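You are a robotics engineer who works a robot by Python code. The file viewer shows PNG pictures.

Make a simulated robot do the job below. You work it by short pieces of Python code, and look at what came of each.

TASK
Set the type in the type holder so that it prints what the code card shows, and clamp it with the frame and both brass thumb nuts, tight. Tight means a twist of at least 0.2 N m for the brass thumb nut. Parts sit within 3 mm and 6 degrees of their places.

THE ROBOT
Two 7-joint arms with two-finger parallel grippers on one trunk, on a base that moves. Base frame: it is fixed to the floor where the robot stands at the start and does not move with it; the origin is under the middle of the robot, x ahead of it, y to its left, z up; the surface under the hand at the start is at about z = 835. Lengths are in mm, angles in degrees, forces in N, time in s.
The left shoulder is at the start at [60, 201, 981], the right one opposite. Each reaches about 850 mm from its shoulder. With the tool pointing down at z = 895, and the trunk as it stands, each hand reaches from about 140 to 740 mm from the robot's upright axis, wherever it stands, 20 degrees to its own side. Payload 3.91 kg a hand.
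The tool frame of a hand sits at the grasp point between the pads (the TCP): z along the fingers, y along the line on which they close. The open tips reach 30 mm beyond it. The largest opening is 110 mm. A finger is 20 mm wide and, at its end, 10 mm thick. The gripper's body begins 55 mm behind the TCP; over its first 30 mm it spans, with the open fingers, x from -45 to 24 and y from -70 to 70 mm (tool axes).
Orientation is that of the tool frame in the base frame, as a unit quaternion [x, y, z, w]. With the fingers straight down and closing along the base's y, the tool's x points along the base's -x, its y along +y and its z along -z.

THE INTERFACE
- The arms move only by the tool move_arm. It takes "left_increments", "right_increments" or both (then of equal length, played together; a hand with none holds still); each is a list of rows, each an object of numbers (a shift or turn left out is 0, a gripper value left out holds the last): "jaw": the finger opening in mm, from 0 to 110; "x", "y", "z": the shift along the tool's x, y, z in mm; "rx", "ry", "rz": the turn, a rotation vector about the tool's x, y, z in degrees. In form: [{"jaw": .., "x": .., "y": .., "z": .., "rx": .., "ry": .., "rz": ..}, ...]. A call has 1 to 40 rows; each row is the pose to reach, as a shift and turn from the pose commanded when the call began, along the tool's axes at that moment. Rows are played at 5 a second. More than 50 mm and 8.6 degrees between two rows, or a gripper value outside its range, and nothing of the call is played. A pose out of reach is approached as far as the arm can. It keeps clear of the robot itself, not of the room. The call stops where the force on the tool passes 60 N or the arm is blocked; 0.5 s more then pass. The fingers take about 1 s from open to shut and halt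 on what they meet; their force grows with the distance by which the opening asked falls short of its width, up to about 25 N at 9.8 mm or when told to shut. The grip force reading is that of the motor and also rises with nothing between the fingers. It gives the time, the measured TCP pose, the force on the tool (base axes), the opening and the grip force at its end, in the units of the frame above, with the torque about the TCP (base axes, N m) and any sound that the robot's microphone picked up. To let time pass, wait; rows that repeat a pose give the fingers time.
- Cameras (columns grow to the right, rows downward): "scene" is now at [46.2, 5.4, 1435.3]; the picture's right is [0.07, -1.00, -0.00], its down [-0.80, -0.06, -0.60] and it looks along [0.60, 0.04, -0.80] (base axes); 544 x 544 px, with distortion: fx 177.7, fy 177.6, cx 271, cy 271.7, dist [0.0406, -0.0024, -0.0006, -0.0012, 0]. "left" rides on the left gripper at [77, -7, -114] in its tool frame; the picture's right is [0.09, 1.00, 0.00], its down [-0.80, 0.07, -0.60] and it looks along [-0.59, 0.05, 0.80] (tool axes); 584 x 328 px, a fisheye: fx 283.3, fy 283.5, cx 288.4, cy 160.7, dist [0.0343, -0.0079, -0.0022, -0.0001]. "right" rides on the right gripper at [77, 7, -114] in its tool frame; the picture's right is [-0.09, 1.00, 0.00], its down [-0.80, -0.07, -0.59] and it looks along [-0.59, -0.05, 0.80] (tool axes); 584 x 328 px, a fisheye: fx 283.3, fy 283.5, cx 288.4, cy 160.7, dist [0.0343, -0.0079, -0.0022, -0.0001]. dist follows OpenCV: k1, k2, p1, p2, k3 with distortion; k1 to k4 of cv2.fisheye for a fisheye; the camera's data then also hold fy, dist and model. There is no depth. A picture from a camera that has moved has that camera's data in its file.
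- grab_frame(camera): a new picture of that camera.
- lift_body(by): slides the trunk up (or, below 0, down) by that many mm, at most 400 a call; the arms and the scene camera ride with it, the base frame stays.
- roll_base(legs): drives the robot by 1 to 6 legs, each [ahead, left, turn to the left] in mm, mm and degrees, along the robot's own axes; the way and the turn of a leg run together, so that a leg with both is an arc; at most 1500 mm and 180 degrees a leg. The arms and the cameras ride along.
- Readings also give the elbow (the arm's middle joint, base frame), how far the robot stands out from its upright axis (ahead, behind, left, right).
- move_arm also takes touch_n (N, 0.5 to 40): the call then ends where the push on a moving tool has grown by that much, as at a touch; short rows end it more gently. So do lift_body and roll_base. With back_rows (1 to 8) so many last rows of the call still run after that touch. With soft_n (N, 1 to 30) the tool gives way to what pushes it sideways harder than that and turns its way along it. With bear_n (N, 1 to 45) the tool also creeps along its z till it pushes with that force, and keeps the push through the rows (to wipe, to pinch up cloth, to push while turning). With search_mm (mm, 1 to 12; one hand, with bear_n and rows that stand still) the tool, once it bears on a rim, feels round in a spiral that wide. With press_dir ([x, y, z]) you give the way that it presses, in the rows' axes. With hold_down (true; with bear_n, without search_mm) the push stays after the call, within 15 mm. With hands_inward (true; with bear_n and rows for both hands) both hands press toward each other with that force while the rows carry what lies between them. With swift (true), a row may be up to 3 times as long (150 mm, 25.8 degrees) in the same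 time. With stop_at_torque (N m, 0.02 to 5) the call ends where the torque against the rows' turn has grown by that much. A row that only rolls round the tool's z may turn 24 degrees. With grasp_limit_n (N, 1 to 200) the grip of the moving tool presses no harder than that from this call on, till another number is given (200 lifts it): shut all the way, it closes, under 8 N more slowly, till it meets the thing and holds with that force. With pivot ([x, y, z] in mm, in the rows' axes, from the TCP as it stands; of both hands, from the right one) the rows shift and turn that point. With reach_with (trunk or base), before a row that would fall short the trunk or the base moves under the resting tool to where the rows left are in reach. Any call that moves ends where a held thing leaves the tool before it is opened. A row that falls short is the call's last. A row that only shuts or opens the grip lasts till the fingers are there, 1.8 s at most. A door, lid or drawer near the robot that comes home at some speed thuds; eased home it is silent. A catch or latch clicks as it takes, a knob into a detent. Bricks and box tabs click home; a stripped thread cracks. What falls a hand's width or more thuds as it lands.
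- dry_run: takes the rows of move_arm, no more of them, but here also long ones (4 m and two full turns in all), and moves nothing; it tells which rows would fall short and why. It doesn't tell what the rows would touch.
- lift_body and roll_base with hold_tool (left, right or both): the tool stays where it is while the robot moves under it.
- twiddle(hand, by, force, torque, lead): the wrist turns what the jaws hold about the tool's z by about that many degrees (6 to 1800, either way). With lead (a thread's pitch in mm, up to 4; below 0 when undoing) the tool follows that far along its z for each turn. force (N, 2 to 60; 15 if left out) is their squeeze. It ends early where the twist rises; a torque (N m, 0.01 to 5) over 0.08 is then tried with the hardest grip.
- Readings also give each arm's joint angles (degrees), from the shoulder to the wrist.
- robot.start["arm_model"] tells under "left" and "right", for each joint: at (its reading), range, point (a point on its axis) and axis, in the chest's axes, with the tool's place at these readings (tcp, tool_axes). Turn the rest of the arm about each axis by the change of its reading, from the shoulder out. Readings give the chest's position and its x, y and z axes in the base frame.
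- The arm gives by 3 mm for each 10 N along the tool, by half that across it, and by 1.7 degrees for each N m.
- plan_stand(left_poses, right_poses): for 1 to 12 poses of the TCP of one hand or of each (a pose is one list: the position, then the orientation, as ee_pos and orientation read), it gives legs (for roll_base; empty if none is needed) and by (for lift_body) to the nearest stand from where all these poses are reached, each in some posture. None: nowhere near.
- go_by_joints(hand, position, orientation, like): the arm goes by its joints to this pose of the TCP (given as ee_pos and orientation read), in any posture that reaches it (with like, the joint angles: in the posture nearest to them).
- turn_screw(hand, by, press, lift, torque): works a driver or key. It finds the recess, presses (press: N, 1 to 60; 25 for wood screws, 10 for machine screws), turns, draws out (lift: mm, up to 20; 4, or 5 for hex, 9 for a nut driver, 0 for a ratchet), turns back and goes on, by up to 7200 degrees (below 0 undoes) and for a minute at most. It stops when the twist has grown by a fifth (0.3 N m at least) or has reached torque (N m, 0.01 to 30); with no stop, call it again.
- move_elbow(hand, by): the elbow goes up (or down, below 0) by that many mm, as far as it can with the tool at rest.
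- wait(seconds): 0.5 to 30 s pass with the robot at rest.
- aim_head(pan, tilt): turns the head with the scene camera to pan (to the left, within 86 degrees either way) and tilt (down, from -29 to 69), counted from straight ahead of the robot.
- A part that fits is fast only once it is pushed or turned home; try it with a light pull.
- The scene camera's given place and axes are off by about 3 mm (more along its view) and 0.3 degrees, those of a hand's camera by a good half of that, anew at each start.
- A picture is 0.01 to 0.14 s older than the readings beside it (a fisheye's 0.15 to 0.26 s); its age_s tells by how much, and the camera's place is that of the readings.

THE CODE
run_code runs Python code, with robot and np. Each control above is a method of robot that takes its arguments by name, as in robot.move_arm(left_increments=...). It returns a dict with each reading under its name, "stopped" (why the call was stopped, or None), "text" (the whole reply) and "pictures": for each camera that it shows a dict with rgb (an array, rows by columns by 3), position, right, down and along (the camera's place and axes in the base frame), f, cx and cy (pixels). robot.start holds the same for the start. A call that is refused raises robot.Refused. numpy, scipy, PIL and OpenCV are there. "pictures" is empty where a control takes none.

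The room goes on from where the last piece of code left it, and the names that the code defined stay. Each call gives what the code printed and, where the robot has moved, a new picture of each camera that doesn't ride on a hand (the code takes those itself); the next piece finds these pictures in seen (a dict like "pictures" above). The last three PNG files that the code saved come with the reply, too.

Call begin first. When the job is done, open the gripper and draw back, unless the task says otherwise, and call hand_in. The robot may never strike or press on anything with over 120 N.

Request:
begin()

```text
The code runs in /workdir/runs/start0.
time_s: 0.0
left_ee_pos: [476.6, 233.8, 1096.5]
left_orientation: [0.0, 1.0, 0.0, 0.0]
left_ft_force: [0.0, 0.7, 0.8]
left_wrist_torque: [0.02, -0.02, -0.03]
left_gripper_width: 109.8
left_grip_force: 0.0
left_joint angles: [-11.7, 19.1, -1.0, 72.0, -19.4, 92.6, 10.4]
left_elbow: [166.7, 289.4, 1290.0]
right_ee_pos: [405.8, -183.2, 1116.5]
right_orientation: [0.0, 1.0, 0.0, 0.0]
right_ft_force: [0.1, -0.5, -0.6]
right_wrist_torque: [0.0, 0.02, -0.03]
right_gripper_width: 109.9
right_grip_force: 0.1
right_joint angles: [-11.6, 10.0, 11.6, 83.4, -20.5, 94.7, 22.9]
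right_elbow: [120.5, -304.8, 1298.6]
trunk travel left (down, up): [-425.0, 165.0]
robot x, y, heading: [1.8, -3.0, -0.1]
stands out: [522.0, 287.0, 357.0, 379.0]
chest position: [0.9, 0.7, 980.3]
chest axes: [[1.0, 0.0, -0.0016], [0.0, 1.0, -0.0001], [0.0016, 0.0001, 1.0]]
head pan, tilt: [4.2, 53.1]
at 0 s; pictures: scene
```

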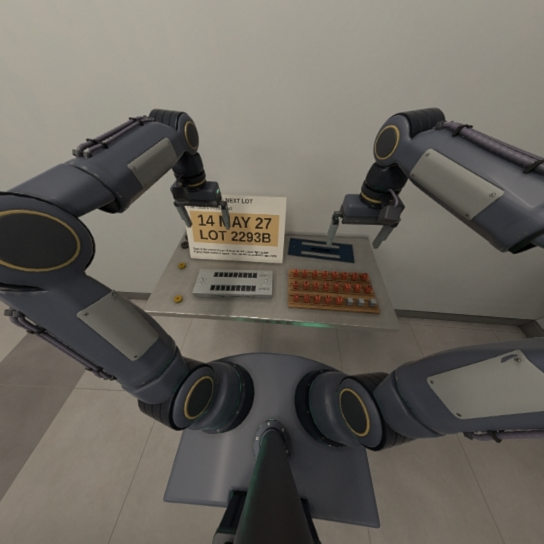

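```python
import numpy as np, cv2
from PIL import Image
print(robot.start.keys())
s=robot.start['pictures']['scene']
print({k:v for k,v in s.items() if k!='rgb'})
def save(a,name,scale=1,crop=None):
    if crop is not None:
        a=a[crop[1]:crop[3],crop[0]:crop[2]]
    if scale!=1:
        a=cv2.resize(a,None,fx=scale,fy=scale,interpolation=cv2.INTER_CUBIC)
    Image.fromarray(a).save(name)
save(s['rgb'],'s.png',5,(140,180,410,340))
L=robot.grab_frame(camera='left'); R=robot.grab_frame(camera='right')
print(L.keys())
print({k:v for k,v in L['pictures']['left'].items() if k!='rgb'})
save(L['pictures']['left']['rgb'],'l.png',2)
save(R['pictures']['right']['rgb'],'r.png',2)
print(robot.start['arm_model'])
```

```text
dict_keys(['stopped', 'text', 'time_s', 'left_ee_pos', 'left_orientation', 'left_ft_force', 'left_wrist_torque', 'left_gripper_width', 'left_grip_force', 'left_joint angles', 'left_elbow', 'right_ee_pos', 'right_orientation', 'right_ft_force', 'right_wrist_torque', 'right_gripper_width', 'right_grip_force', 'right_joint angles', 'right_elbow', 'trunk travel left (down, up)', 'robot x, y, heading', 'stands out', 'chest position', 'chest axes', 'head pan, tilt', 'pictures', 'arm_model'])
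{'position': array([  46.2,    5.4, 1435.3]), 'right': array([ 7.240e-02, -9.974e-01, -1.000e-04]), 'down': array([-0.7981, -0.0579, -0.5997]), 'along': array([ 0.5981,  0.0435, -0.8002]), 'f': 177.7, 'cx': 271.0, 'cy': 271.7, 'fy': 177.6, 'dist': array([ 0.0406, -0.0024, -0.0006, -0.0012,  0.    ]), 'model': 'radial', 'age_s': 0.099}
dict_keys(['stopped', 'text', 'taken', 'pictures'])
{'position': array([ 400. ,  226. , 1211.8]), 'right': array([-8.670e-02,  9.962e-01,  5.000e-04]), 'down': array([0.8019, 0.0694, 0.5934]), 'along': array([ 0.5911,  0.0519, -0.8049]), 'f': 283.3, 'cx': 288.4, 'cy': 160.7, 'fy': 283.5, 'dist': array([ 0.0343, -0.0079, -0.0022, -0.0001]), 'model': 'fisheye', 'age_s': 0.19}
{'left': {'at': [-11.67, 19.07, -1.04, 71.98, -19.38, 92.62, 10.4], 'range': [[-129.0, 129.0], [-84.0, 118.0], [-147.0, 147.0], [2.0, 152.0], [-164.0, 164.0], [-115.0, 115.0], [-172.0, 172.0]], 'point': [[58.7, 146.2, -150.9], [58.4, 201.4, 0.3], [90.7, 227.9, 92.7], [166.1, 289.9, 308.3], [264.2, 271.9, 313.0], [472.6, 233.6, 323.2], [472.8, 233.6, 253.2]], 'axis': [[-0.0015, 0.3429, 0.9394], [0.2028, 0.92, -0.3354], [-0.3186, -0.2619, -0.911], [0.186, 0.9251, -0.331], [-0.9824, 0.1804, -0.0479], [0.1806, 0.9836, 0.0005], [-0.0022, -0.0001, 1.0]], 'slides': [False, False, False, False, False, False, False], 'tcp': [473.1, 233.6, 118.2], 'tool_axes': [[-1.0, 0.0, -0.0022], [0.0, 1.0, 0.0001], [0.0022, 0.0001, -1.0]]}, 'right': {'at': [-11.58, 10.0, 11.62, 83.36, -20.46, 94.7, 22.92], 'range': [[-129.0, 129.0], [-84.0, 118.0], [-147.0, 147.0], [2.0, 152.0], [-164.0, 164.0], [-115.0, 115.0], [-172.0, 172.0]], 'point': [[58.7, -146.3, -150.9], [58.4, -201.5, 0.3], [75.5, -232.4, 95.4], [115.4, -304.5, 317.1], [207.1, -265.9, 325.5], [401.8, -183.6, 343.4], [402.0, -183.6, 273.4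]], 'axis': [[0.0015, 0.343, -0.9394], [-0.2013, 0.9202, 0.3356], [0.1686, -0.305, 0.9373], [-0.3915, 0.852, 0.3476], [0.918, 0.3875, 0.0843], [-0.3888, 0.9213, -0.0007], [0.0024, 0.0002, -1.0]], 'slides': [False, False, False, False, False, False, False], 'tcp': [402.3, -183.6, 138.4], 'tool_axes': [[-1.0, 0.0006, -0.0024], [0.0006, 1.0, 0.0002], [0.0024, 0.0002, -1.0]]}}
at 0 s; pictures: s.png, l.png, r.png
```

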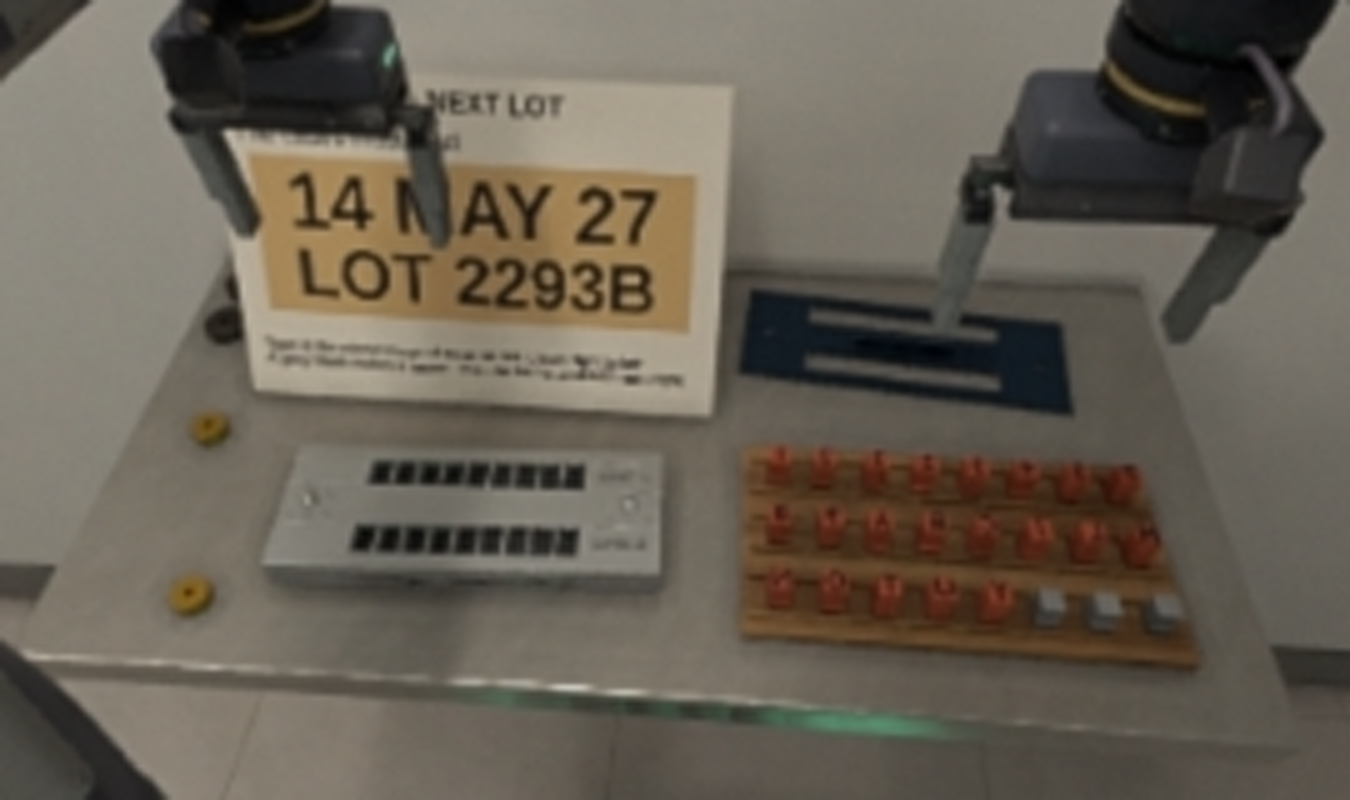

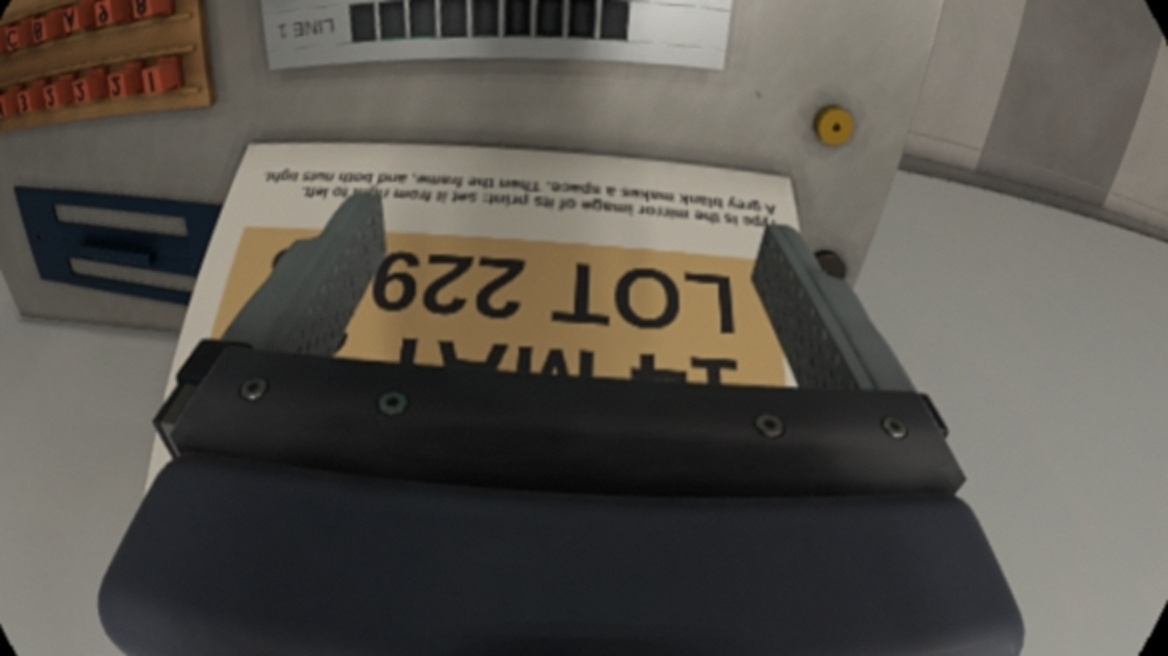

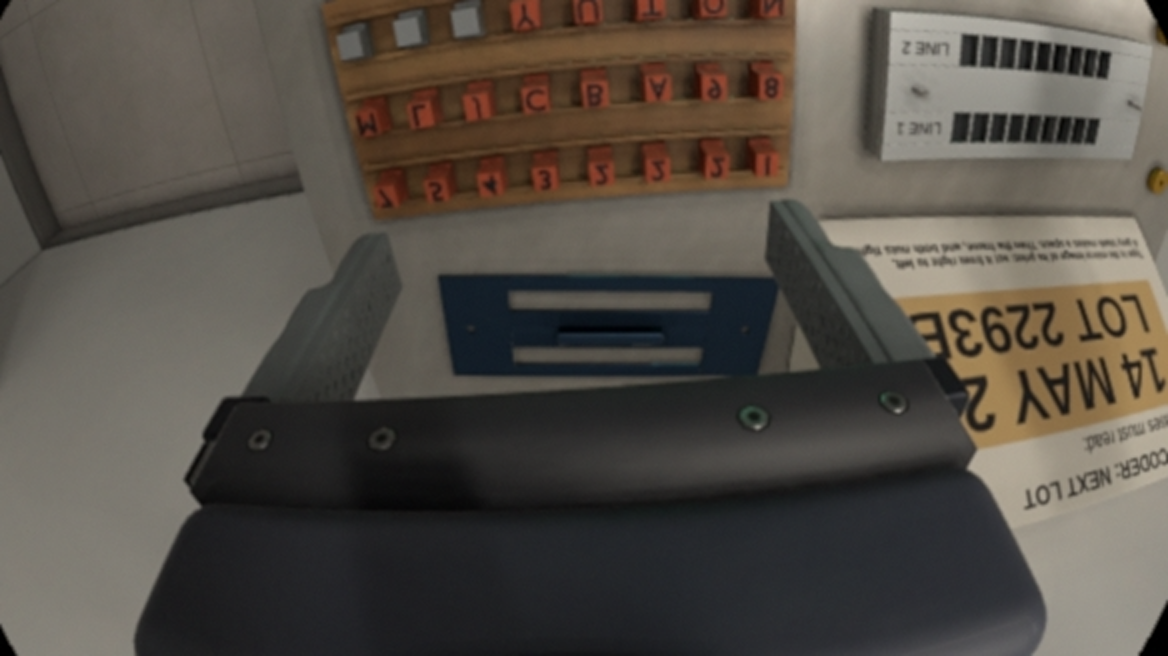

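```python
from scipy.spatial.transform import Rotation as Rot
def proj(pic,P):
    P=np.asarray(P,float); d=P-pic['position']
    x=d@pic['right']; y=d@pic['down']; z=d@pic['along']
    k=pic['dist']
    if pic['model']=='fisheye':
        r=np.sqrt(x*x+y*y)+1e-12; th=np.arctan2(r,z)
        td=th*(1+k[0]*th**2+k[1]*th**4+k[2]*th**6+k[3]*th**8)
        u=td*x/r; v=td*y/r
    else:
        a=x/z;b=y/z;r2=a*a+b*b
        g=1+k[0]*r2+k[1]*r2**2+k[4]*r2**3
        u=a*g+2*k[2]*a*b+k[3]*(r2+2*a*a); v=b*g+k[2]*(r2+2*b*b)+2*k[3]*a*b
    return np.stack([pic['f']*u+pic['cx'],pic['fy']*v+pic['cy']],-1)
def ray(pic,uv):
    uv=np.asarray(uv,float).reshape(-1,1,2)
    K=np.array([[pic['f'],0,pic['cx']],[0,pic['fy'],pic['cy']],[0,0,1.]])
    if pic['model']=='fisheye': n=cv2.fisheye.undistortPoints(uv,K,np.array(pic['dist'],float))
    else: n=cv2.undistortPoints(uv,K,np.array(pic['dist'],float))
    n=n.reshape(-1,2)
    d=n[:,:1]*pic['right']+n[:,1:]*pic['down']+pic['along']
    return d/np.linalg.norm(d,axis=1,keepdims=True)
def onz(pic,uv,z):
    d=ray(pic,uv); t=(z-pic['position'][2])/d[:,2]
    return pic['position']+d*t[:,None]
def tri(obs):
    A=np.zeros((3,3));b=np.zeros(3)
    for pic,uv in obs:
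        d=ray(pic,uv)[0]; M=np.eye(3)-np.outer(d,d); A+=M; b+=M@pic['position']
    p=np.linalg.solve(A,b)
    return p,[np.round(proj(pic,p)-uv,1) for pic,uv in obs]
def top(pic,z,xr,yr,s=3,grid=0,name=None,gain=1.0):
    # image up = +x, image left = +y
    xs=xr[1]-np.arange(int((xr[1]-xr[0])*s))/s; ys=yr[1]-np.arange(int((yr[1]-yr[0])*s))/s
    X,Y=np.meshgrid(xs,ys,indexing='ij')
    uv=proj(pic,np.stack([X,Y,np.full_like(X,z)],-1)).astype(np.float32)
    im=cv2.remap(pic['rgb'],uv[...,0],uv[...,1],cv2.INTER_CUBIC)
    if gain!=1: im=np.clip(im.astype(float)*gain,0,255).astype(np.uint8)
    if grid:
        for x in np.arange(np.ceil(xr[0]/grid)*grid,xr[1],grid):
            r=int(round((xr[1]-x)*s)); cv2.line(im,(0,r),(12,r),(0,255,255),1); cv2.putText(im,'%d'%x,(14,r+4),0,0.4,(0,255,255),1)
            for y in np.arange(np.ceil(yr[0]/grid)*grid,yr[1],grid):
                c=int(round((yr[1]-y)*s)); cv2.circle(im,(c,r),1,(0,255,255),-1)
        for y in np.arange(np.ceil(yr[0]/grid)*grid,yr[1],grid):
            c=int(round((yr[1]-y)*s)); cv2.line(im,(c,0),(c,12),(0,255,255),1); cv2.putText(im,'%d'%y,(c-10,24),0,0.4,(0,255,255),1)
    if name: Image.fromarray(im).save(name)
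    return im
def grab(c): return robot.grab_frame(camera=c)['pictures'][c]
pL0=L['pictures']['left'];pR0=R['pictures']['right'];pS0=s
top(pS0,835,(250,700),(-350,400),1.6,50,'s.png')
top(pR0,835,(250,700),(-350,400),1.6,50,'r.png')
top(pL0,835,(250,700),(-350,400),1.6,50,'l.png')
```

```text
at 0 s; pictures: s.png, r.png, l.png
```

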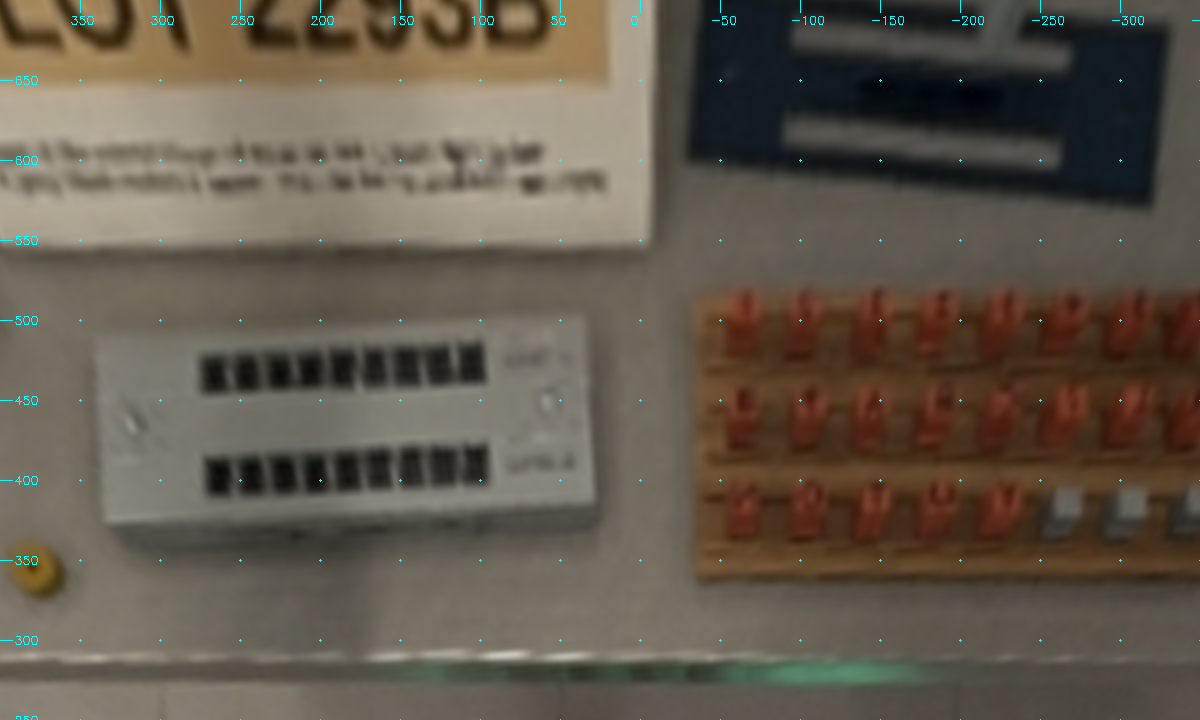

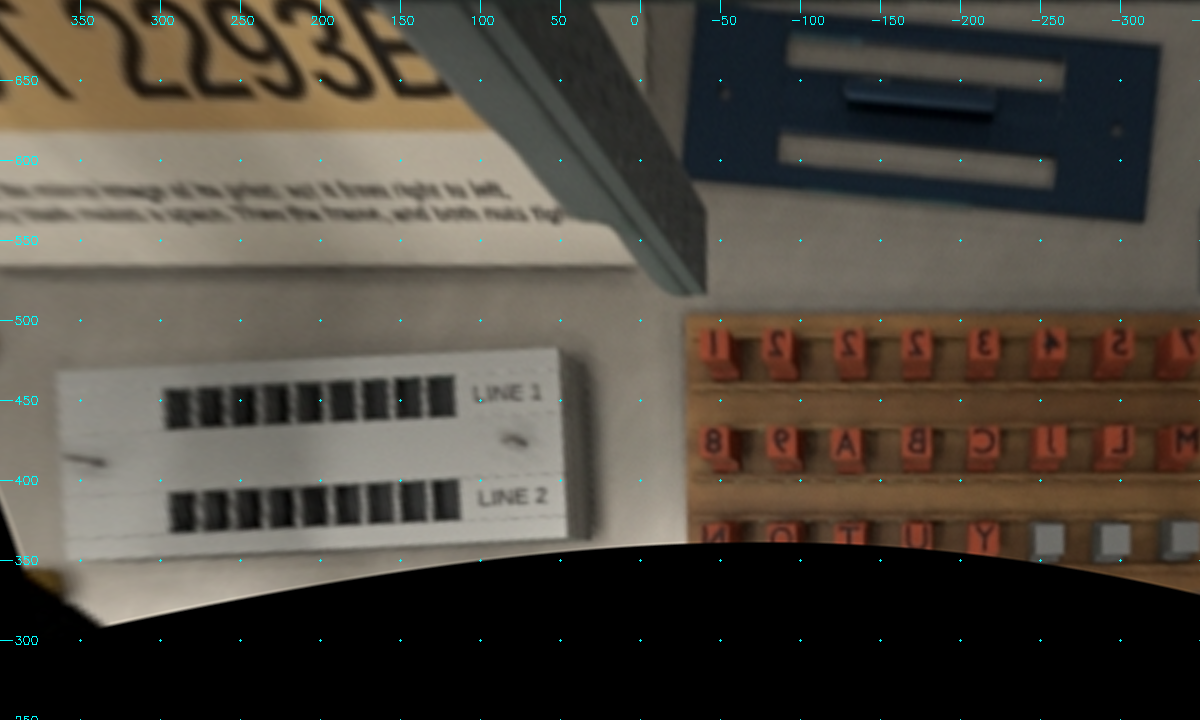

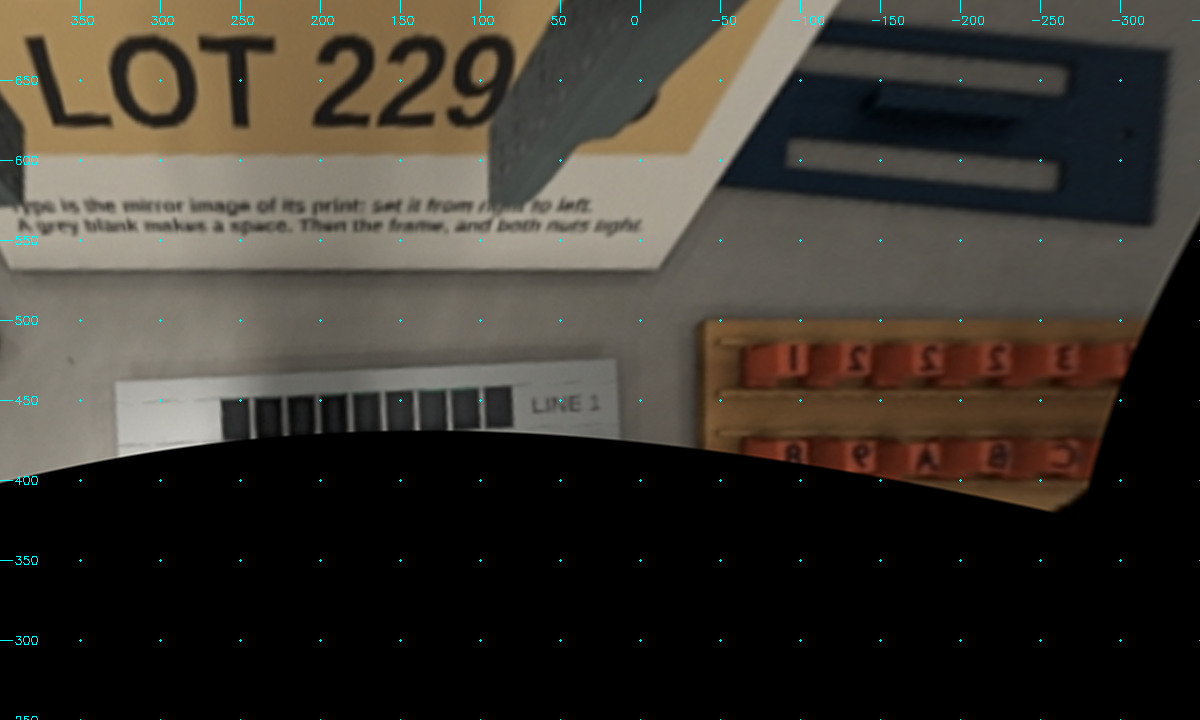

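```python
ST={k:v for k,v in robot.start.items() if k not in('pictures','arm_model')}
def upd(r):
    for k,v in r.items():
        if k not in ('pictures',): ST[k]=v
    return r
def pose(h): return np.array(ST[h+'_ee_pos'],float), Rot.from_quat(ST[h+'_orientation'])
DOWN=Rot.from_quat([0,1,0,0])
def ori(yaw=0,tilt=0):
    # yaw about base z; tilt about tool y (positive tilt: fingers toward the camera side, camera looks more vertically)
    return Rot.from_euler('z',yaw,degrees=True)*DOWN*Rot.from_euler('y',tilt,degrees=True)
CMD={h:pose(h) for h in('left','right')}
def mkrows(h,wps,step=40,astep=8,jaw=None,hold=0,base=None):
    p0,R0=base if base is not None else CMD[h]
    rows=[];pp,Rp=p0,R0
    for p,Rn in wps:
        p=np.array(p,float); Rn=Rp if Rn is None else Rn
        rv=(Rp.inv()*Rn).as_rotvec()
        n=max(1,int(np.ceil(max(np.linalg.norm(p-pp)/step,np.degrees(np.linalg.norm(rv))/astep)-1e-6)))
        for i in range(1,n+1):
            q=pp+(p-pp)*i/n; Q=Rp*Rot.from_rotvec(rv*i/n)
            d=R0.inv().apply(q-p0); a=np.degrees((R0.inv()*Q).as_rotvec())
            r=dict(x=float(d[0]),y=float(d[1]),z=float(d[2]),rx=float(a[0]),ry=float(a[1]),rz=float(a[2]))
            if jaw is not None: r['jaw']=float(jaw)
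            rows.append(r)
        pp,Rp=p,Rn
    rows+= [dict(rows[-1]) for _ in range(hold)]
    return rows,(pp,Rp)
def rep(h,r=None):
    p,R=pose(h); e=(R*DOWN.inv()).as_euler('xyz',degrees=True)
    print(h,'t',ST['time_s'],'p',p,'rpy',np.round(e,1),'F',ST[h+'_ft_force'],'T',ST[h+'_wrist_torque'],'w',ST[h+'_gripper_width'],'g',ST[h+'_grip_force'],'stop',ST['stopped'], ('sound '+str([ (k,v) for k,v in r.items() if 'sound' in k or 'hear' in k])) if r and any('sound' in k or 'hear' in k for k in r) else '')
def path(h,wps,step=40,astep=8,jaw=None,hold=0,quiet=False,**kw):
    rows,end=mkrows(h,wps,step,astep,jaw,hold)
    r=upd(robot.move_arm(**{h+'_increments':rows},**kw))
    if r['stopped'] or kw.get('bear_n') or kw.get('soft_n'): CMD[h]=pose(h)
    else: CMD[h]=end
    if not quiet or r['stopped']: rep(h,r)
    return r
def go(h,p,R=None,**kw): return path(h,[(p,R)],**kw)
def dry(h,wps):
    rows,_=mkrows(h,wps,step=4000,astep=90)
    return robot.dry_run(**{h+'_increments':rows})['text']
# card corners: scene px from the enlarged crop, right cam px from 2x picture
sc=lambda x,y:(140+(x+.5)/5-.5,180+(y+.5)/5-.5)
print('card BR',tri([(pS0,sc(712,416)),(pL0,(249/2,143/2))]))
print('holder far right',tri([(pS0,sc(664,453)),(pL0,(269/2,69/2)),(pR0,(881/2,161/2))]))
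print('holder far left',tri([(pS0,sc(300,446)),(pL0,(724/2,69/2)),(pR0,(1130/2,158/2))]))
print('type 1',tri([(pS0,sc(781,456)),(pL0,(152/2,81/2)),(pR0,(766/2,165/2))]))
print('card TR at y=0', [ (t,pS0['position']+ray(pS0,sc(735,87))[0]*t) for t in (700,750,800)])
print(dry('right',[((400,-190,1000),ori(0,25))]))
```

```text
card BR (array([530.29292789,  -4.11442376, 849.68584161]), [array([-0.5,  0.8]), array([-1.6,  2.2])])
holder far right (array([471.0252887 ,  32.69762915, 871.01313103]), [array([-0.5,  0.9]), array([-1.8,  1.9]), array([0.3, 0.9])])
holder far left (array([456.89029358, 318.66646977, 871.73696699]), [array([0.1, 0.9]), array([-0.7,  1. ]), array([1. , 1.2])])
type 1 (array([469.81279995, -59.83502203, 878.43545338]), [array([-0.3,  0.8]), array([-1.2,  1.4]), array([0.3, 0.8])])
card TR at y=0 [(700, array([ 649.88800559,   -7.12642705, 1081.1758967 ])), (750, array([ 693.00857741,   -8.02117184, 1055.8813179 ])), (800, array([ 736.12914924,   -8.91591663, 1030.58673909]))]
every row is in reach
at 0 s; pictures: scene
```

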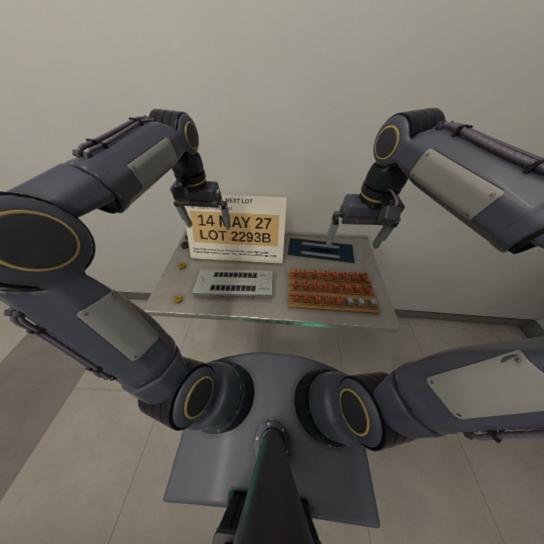

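```python
r=go('right',(400,-190,985),ori(0,20),hold=2)
print(r['text'])
p1=grab('right'); print(p1['position'],p1['along'])
save(p1['rgb'][::-1,::-1].copy(),'r.png',2)
top(p1,878,(320,520),(-380,-20),4,20,'t.png')
```

```text
right t 2.0 p [ 399.  -189.5  986.3] rpy [-0.  20.1 -0.1] F [0.2, -0.3, 0.0] T [0.04, -0.04, -0.04] w 109.9 g 0.1 stop None 
time_s: 2.0
left_ee_pos: [476.7, 233.8, 1096.8]
left_orientation: [0.0, 1.0, 0.0, 0.0]
left_ft_force: [0.3, -0.2, 0.4]
left_mean force: [0.05, 0.32, -0.03]
left_wrist_torque: [-0.02, 0.05, 0.02]
left_gripper_width: 109.8
left_grip_force: 0.0
left_joint angles: [-11.7, 19.1, -1.0, 71.9, -19.4, 92.7, 10.4]
left_elbow: [166.7, 289.4, 1290.0]
right_ee_pos: [399.0, -189.5, 986.3]
right_orientation: [0.001, 0.985, 0.0, -0.175]
right_ft_force: [0.2, -0.3, 0.0]
right_mean force: [-0.34, 0.14, -0.15]
right_wrist_torque: [0.04, -0.04, -0.04]
right_gripper_width: 109.9
right_grip_force: 0.1
right_joint angles: [-5.5, 22.9, 7.4, 91.6, -16.6, 90.5, 20.1]
right_elbow: [190.9, -298.6, 1277.9]
right joints allow a turn about the tool's z of: [160.0, -230.0]
trunk travel left (down, up): [-425.0, 165.0]
robot x, y, heading: [1.8, -3.0, -0.1]
stands out: [527.0, 287.0, 357.0, 367.0]
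chest position: [1.1, 0.8, 980.3]
chest axes: [[1.0, 0.0, -0.0018], [0.0, 1.0, -0.0001], [0.0018, 0.0001, 1.0]]
head pan, tilt: [4.2, 53.1]
[ 365.6 -182.1 1119.8] [ 0.2804 -0.0522 -0.9585]
at 2 s; pictures: scene, r.png, t.png
```

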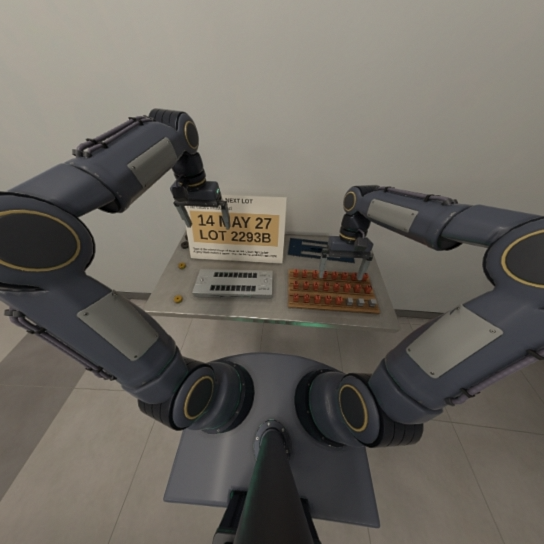

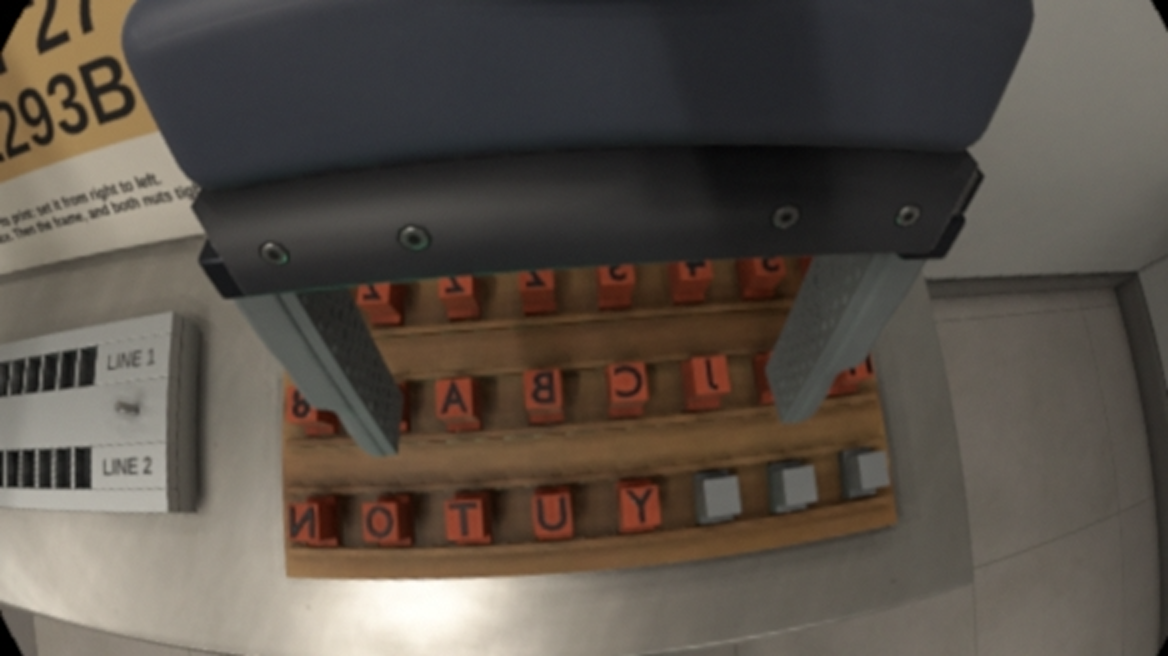

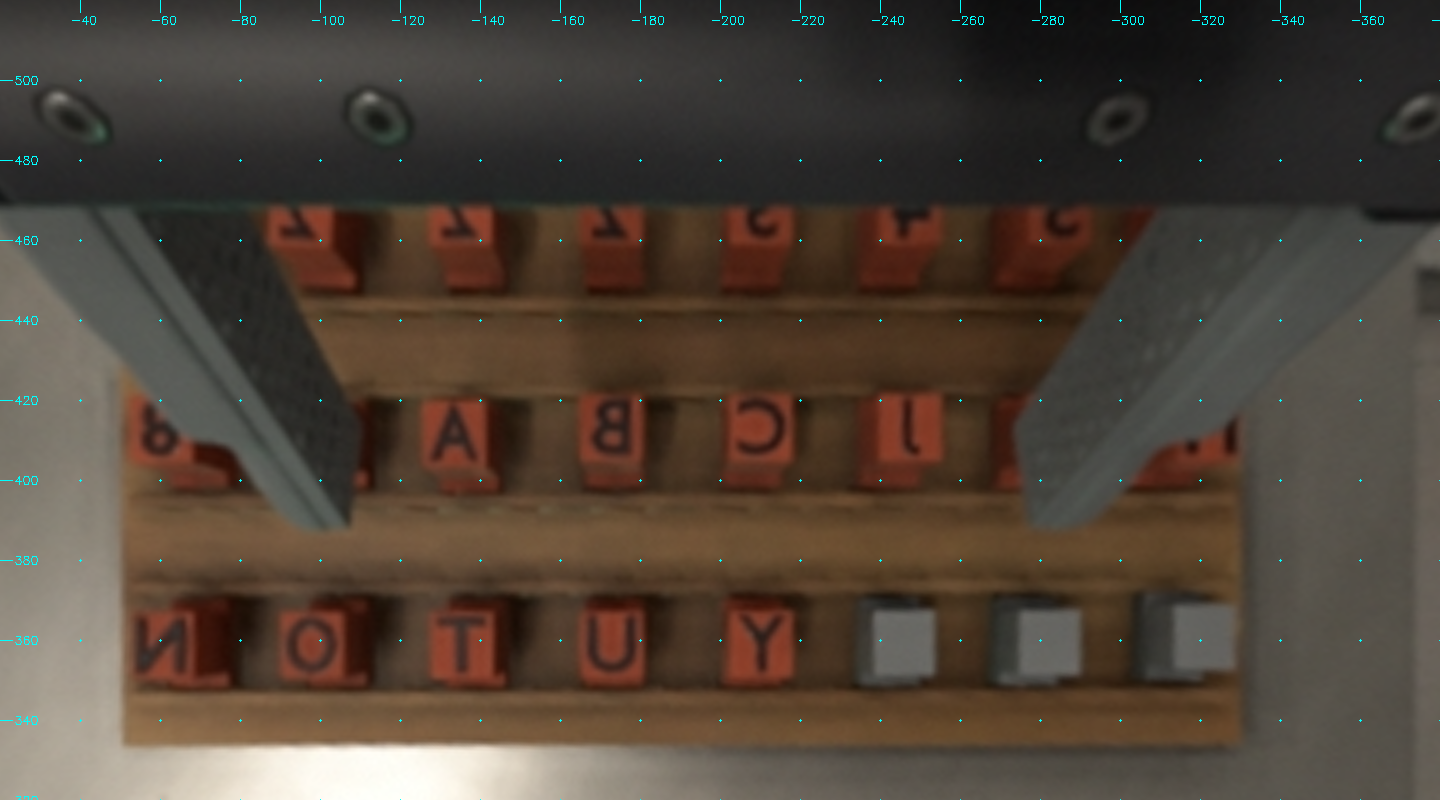

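```python
PICS={}
go('right',(455,-190,975),ori(0,20),hold=3); PICS['t2']=grab('right')
top(PICS['t2'],878,(340,500),(-350,-30),4.5,20,'t.png')
go('right',(440,-110,935),ori(0,10),hold=3); PICS['t3']=grab('right')
save(PICS['t3']['rgb'][::-1,::-1].copy(),'r.png',2.5)
go('right',(440,-270,935),ori(0,10),hold=3); PICS['t4']=grab('right')
save(PICS['t4']['rgb'][::-1,::-1].copy(),'r2.png',2.5)
PICS['t1']=p1
```

```text
right t 3.1 p [ 453.9 -189.7  976.2] rpy [-0.  20.1 -0.1] F [-0.1, 0.6, 0.3] T [-0.01, 0.01, 0.02] w 109.9 g 0.1 stop None 
right t 4.4 p [ 438.1 -108.8  939.1] rpy [-0.  10.1 -0.1] F [0.5, 0.6, 0.0] T [0.0, -0.02, -0.02] w 109.9 g 0.1 stop None 
right t 5.9 p [ 439.4 -268.5  935. ] rpy [ 0.1 10.1 -0.1] F [0.8, -0.3, -0.1] T [0.03, 0.03, 0.02] w 109.9 g 0.0 stop None
at 6 s; pictures: scene, t.png, r.png, r2.png
```

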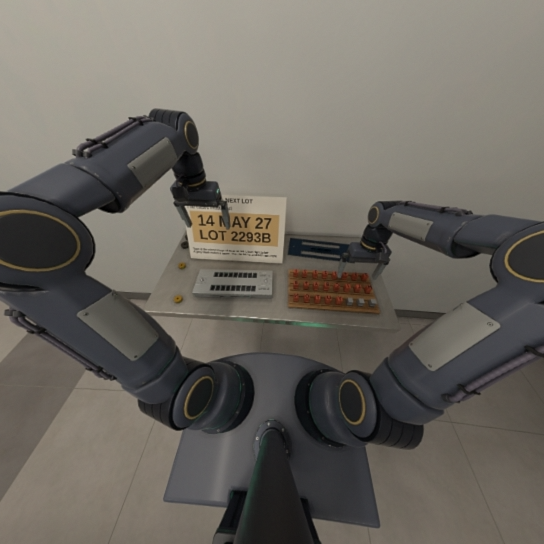

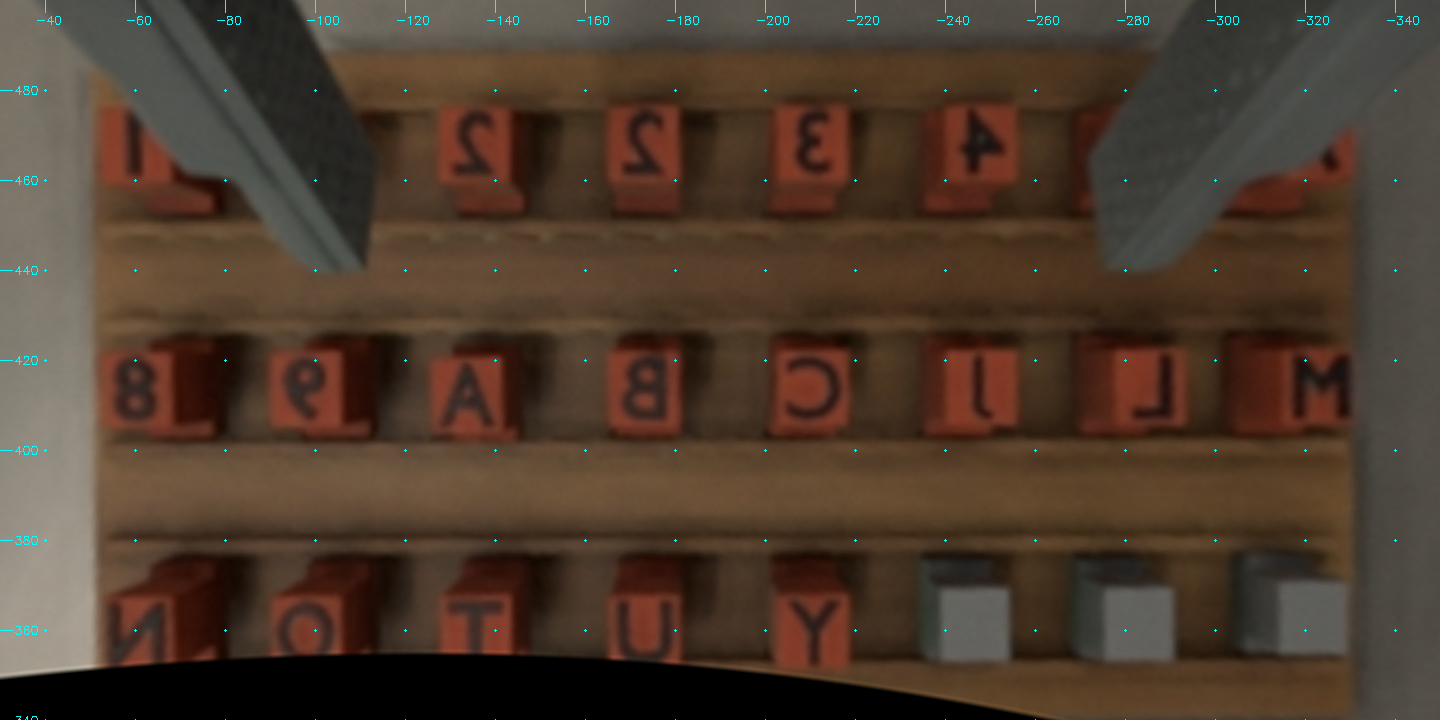

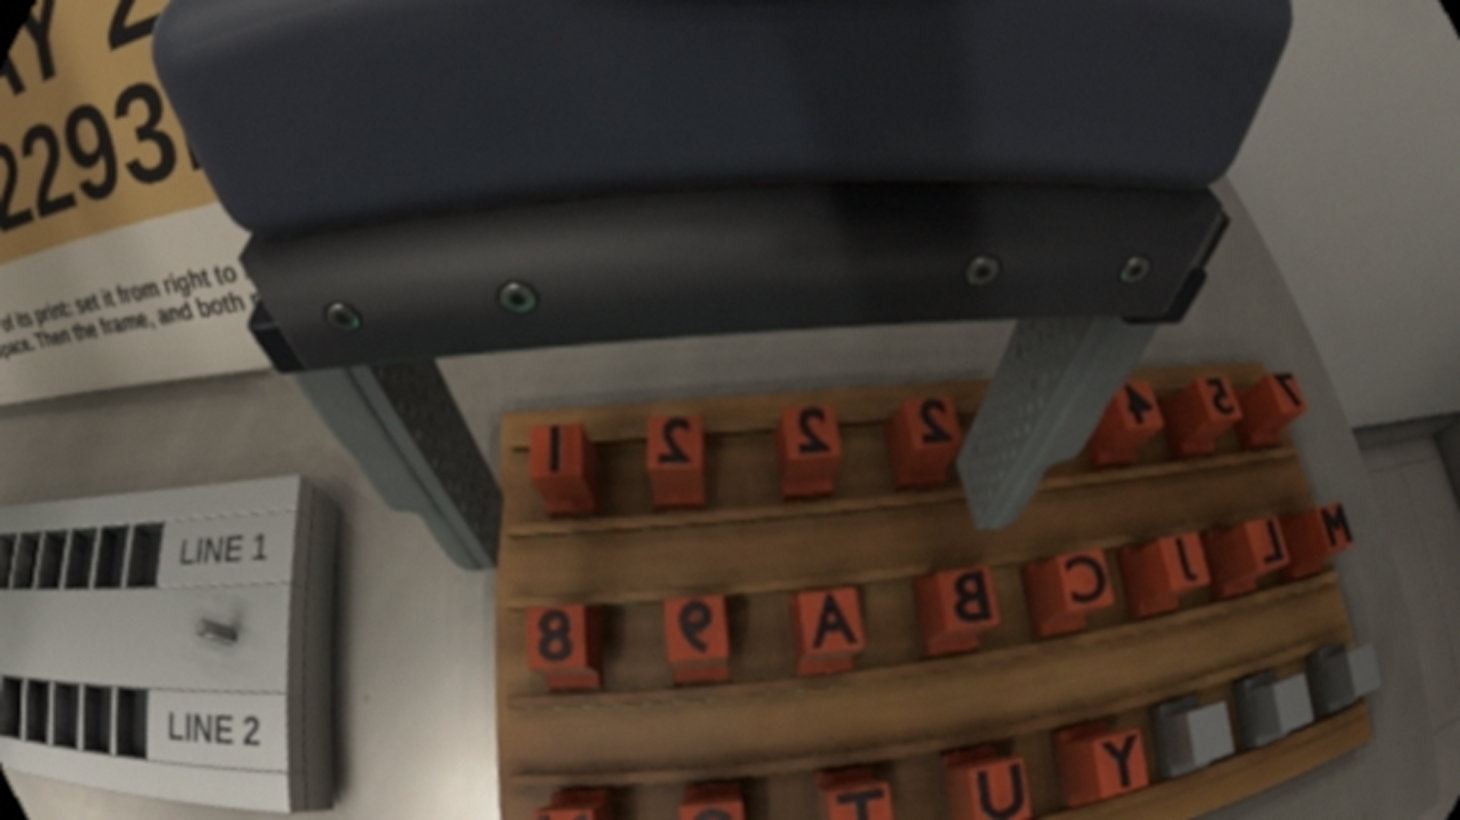

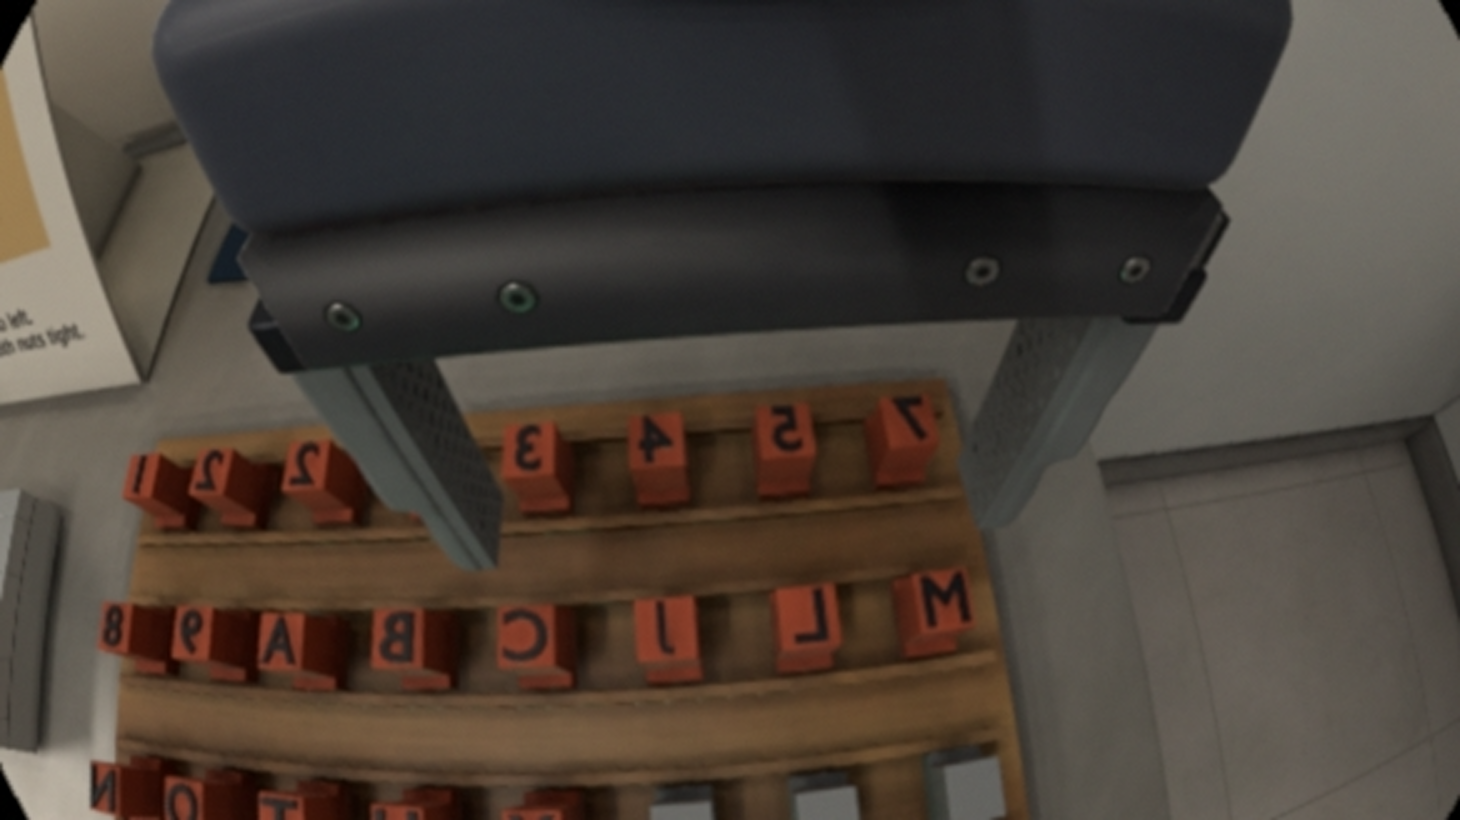

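```python
go('right',(400,-220,1020),ori(0,0),quiet=True)
go('left',(370,200,1060),ori(0,-20),hold=3); PICS['lc']=grab('left')
save(PICS['lc']['rgb'][::-1,::-1].copy(),'l.png',2.5)
go('left',(420,190,965),ori(0,15),hold=3); PICS['lh1']=grab('left')
save(PICS['lh1']['rgb'][::-1,::-1].copy(),'l2.png',2.5)
go('left',(400,380,985),ori(0,10),hold=3); PICS['ln1']=grab('left')
save(PICS['ln1']['rgb'][::-1,::-1].copy(),'l3.png',2.5)
```

```text
left t 9.0 p [ 369.5  200.5 1059.5] rpy [ -0.  -19.8   0.2] F [-0.4, -0.4, 0.6] T [-0.01, 0.01, -0.01] w 109.8 g 0.1 stop None 
left t 10.7 p [419.9 189.9 966.3] rpy [-0.1 15.2  0.1] F [-0.1, 0.1, 0.3] T [0.0, -0.01, 0.04] w 109.8 g 0.0 stop None 
left t 12.4 p [397.1 379.5 986. ] rpy [ 0.  10.   0.1] F [-0.2, 0.0, -0.4] T [-0.03, -0.01, -0.01] w 109.8 g 0.1 stop None
at 12 s; pictures: scene, l.png, l2.png, l3.png
```

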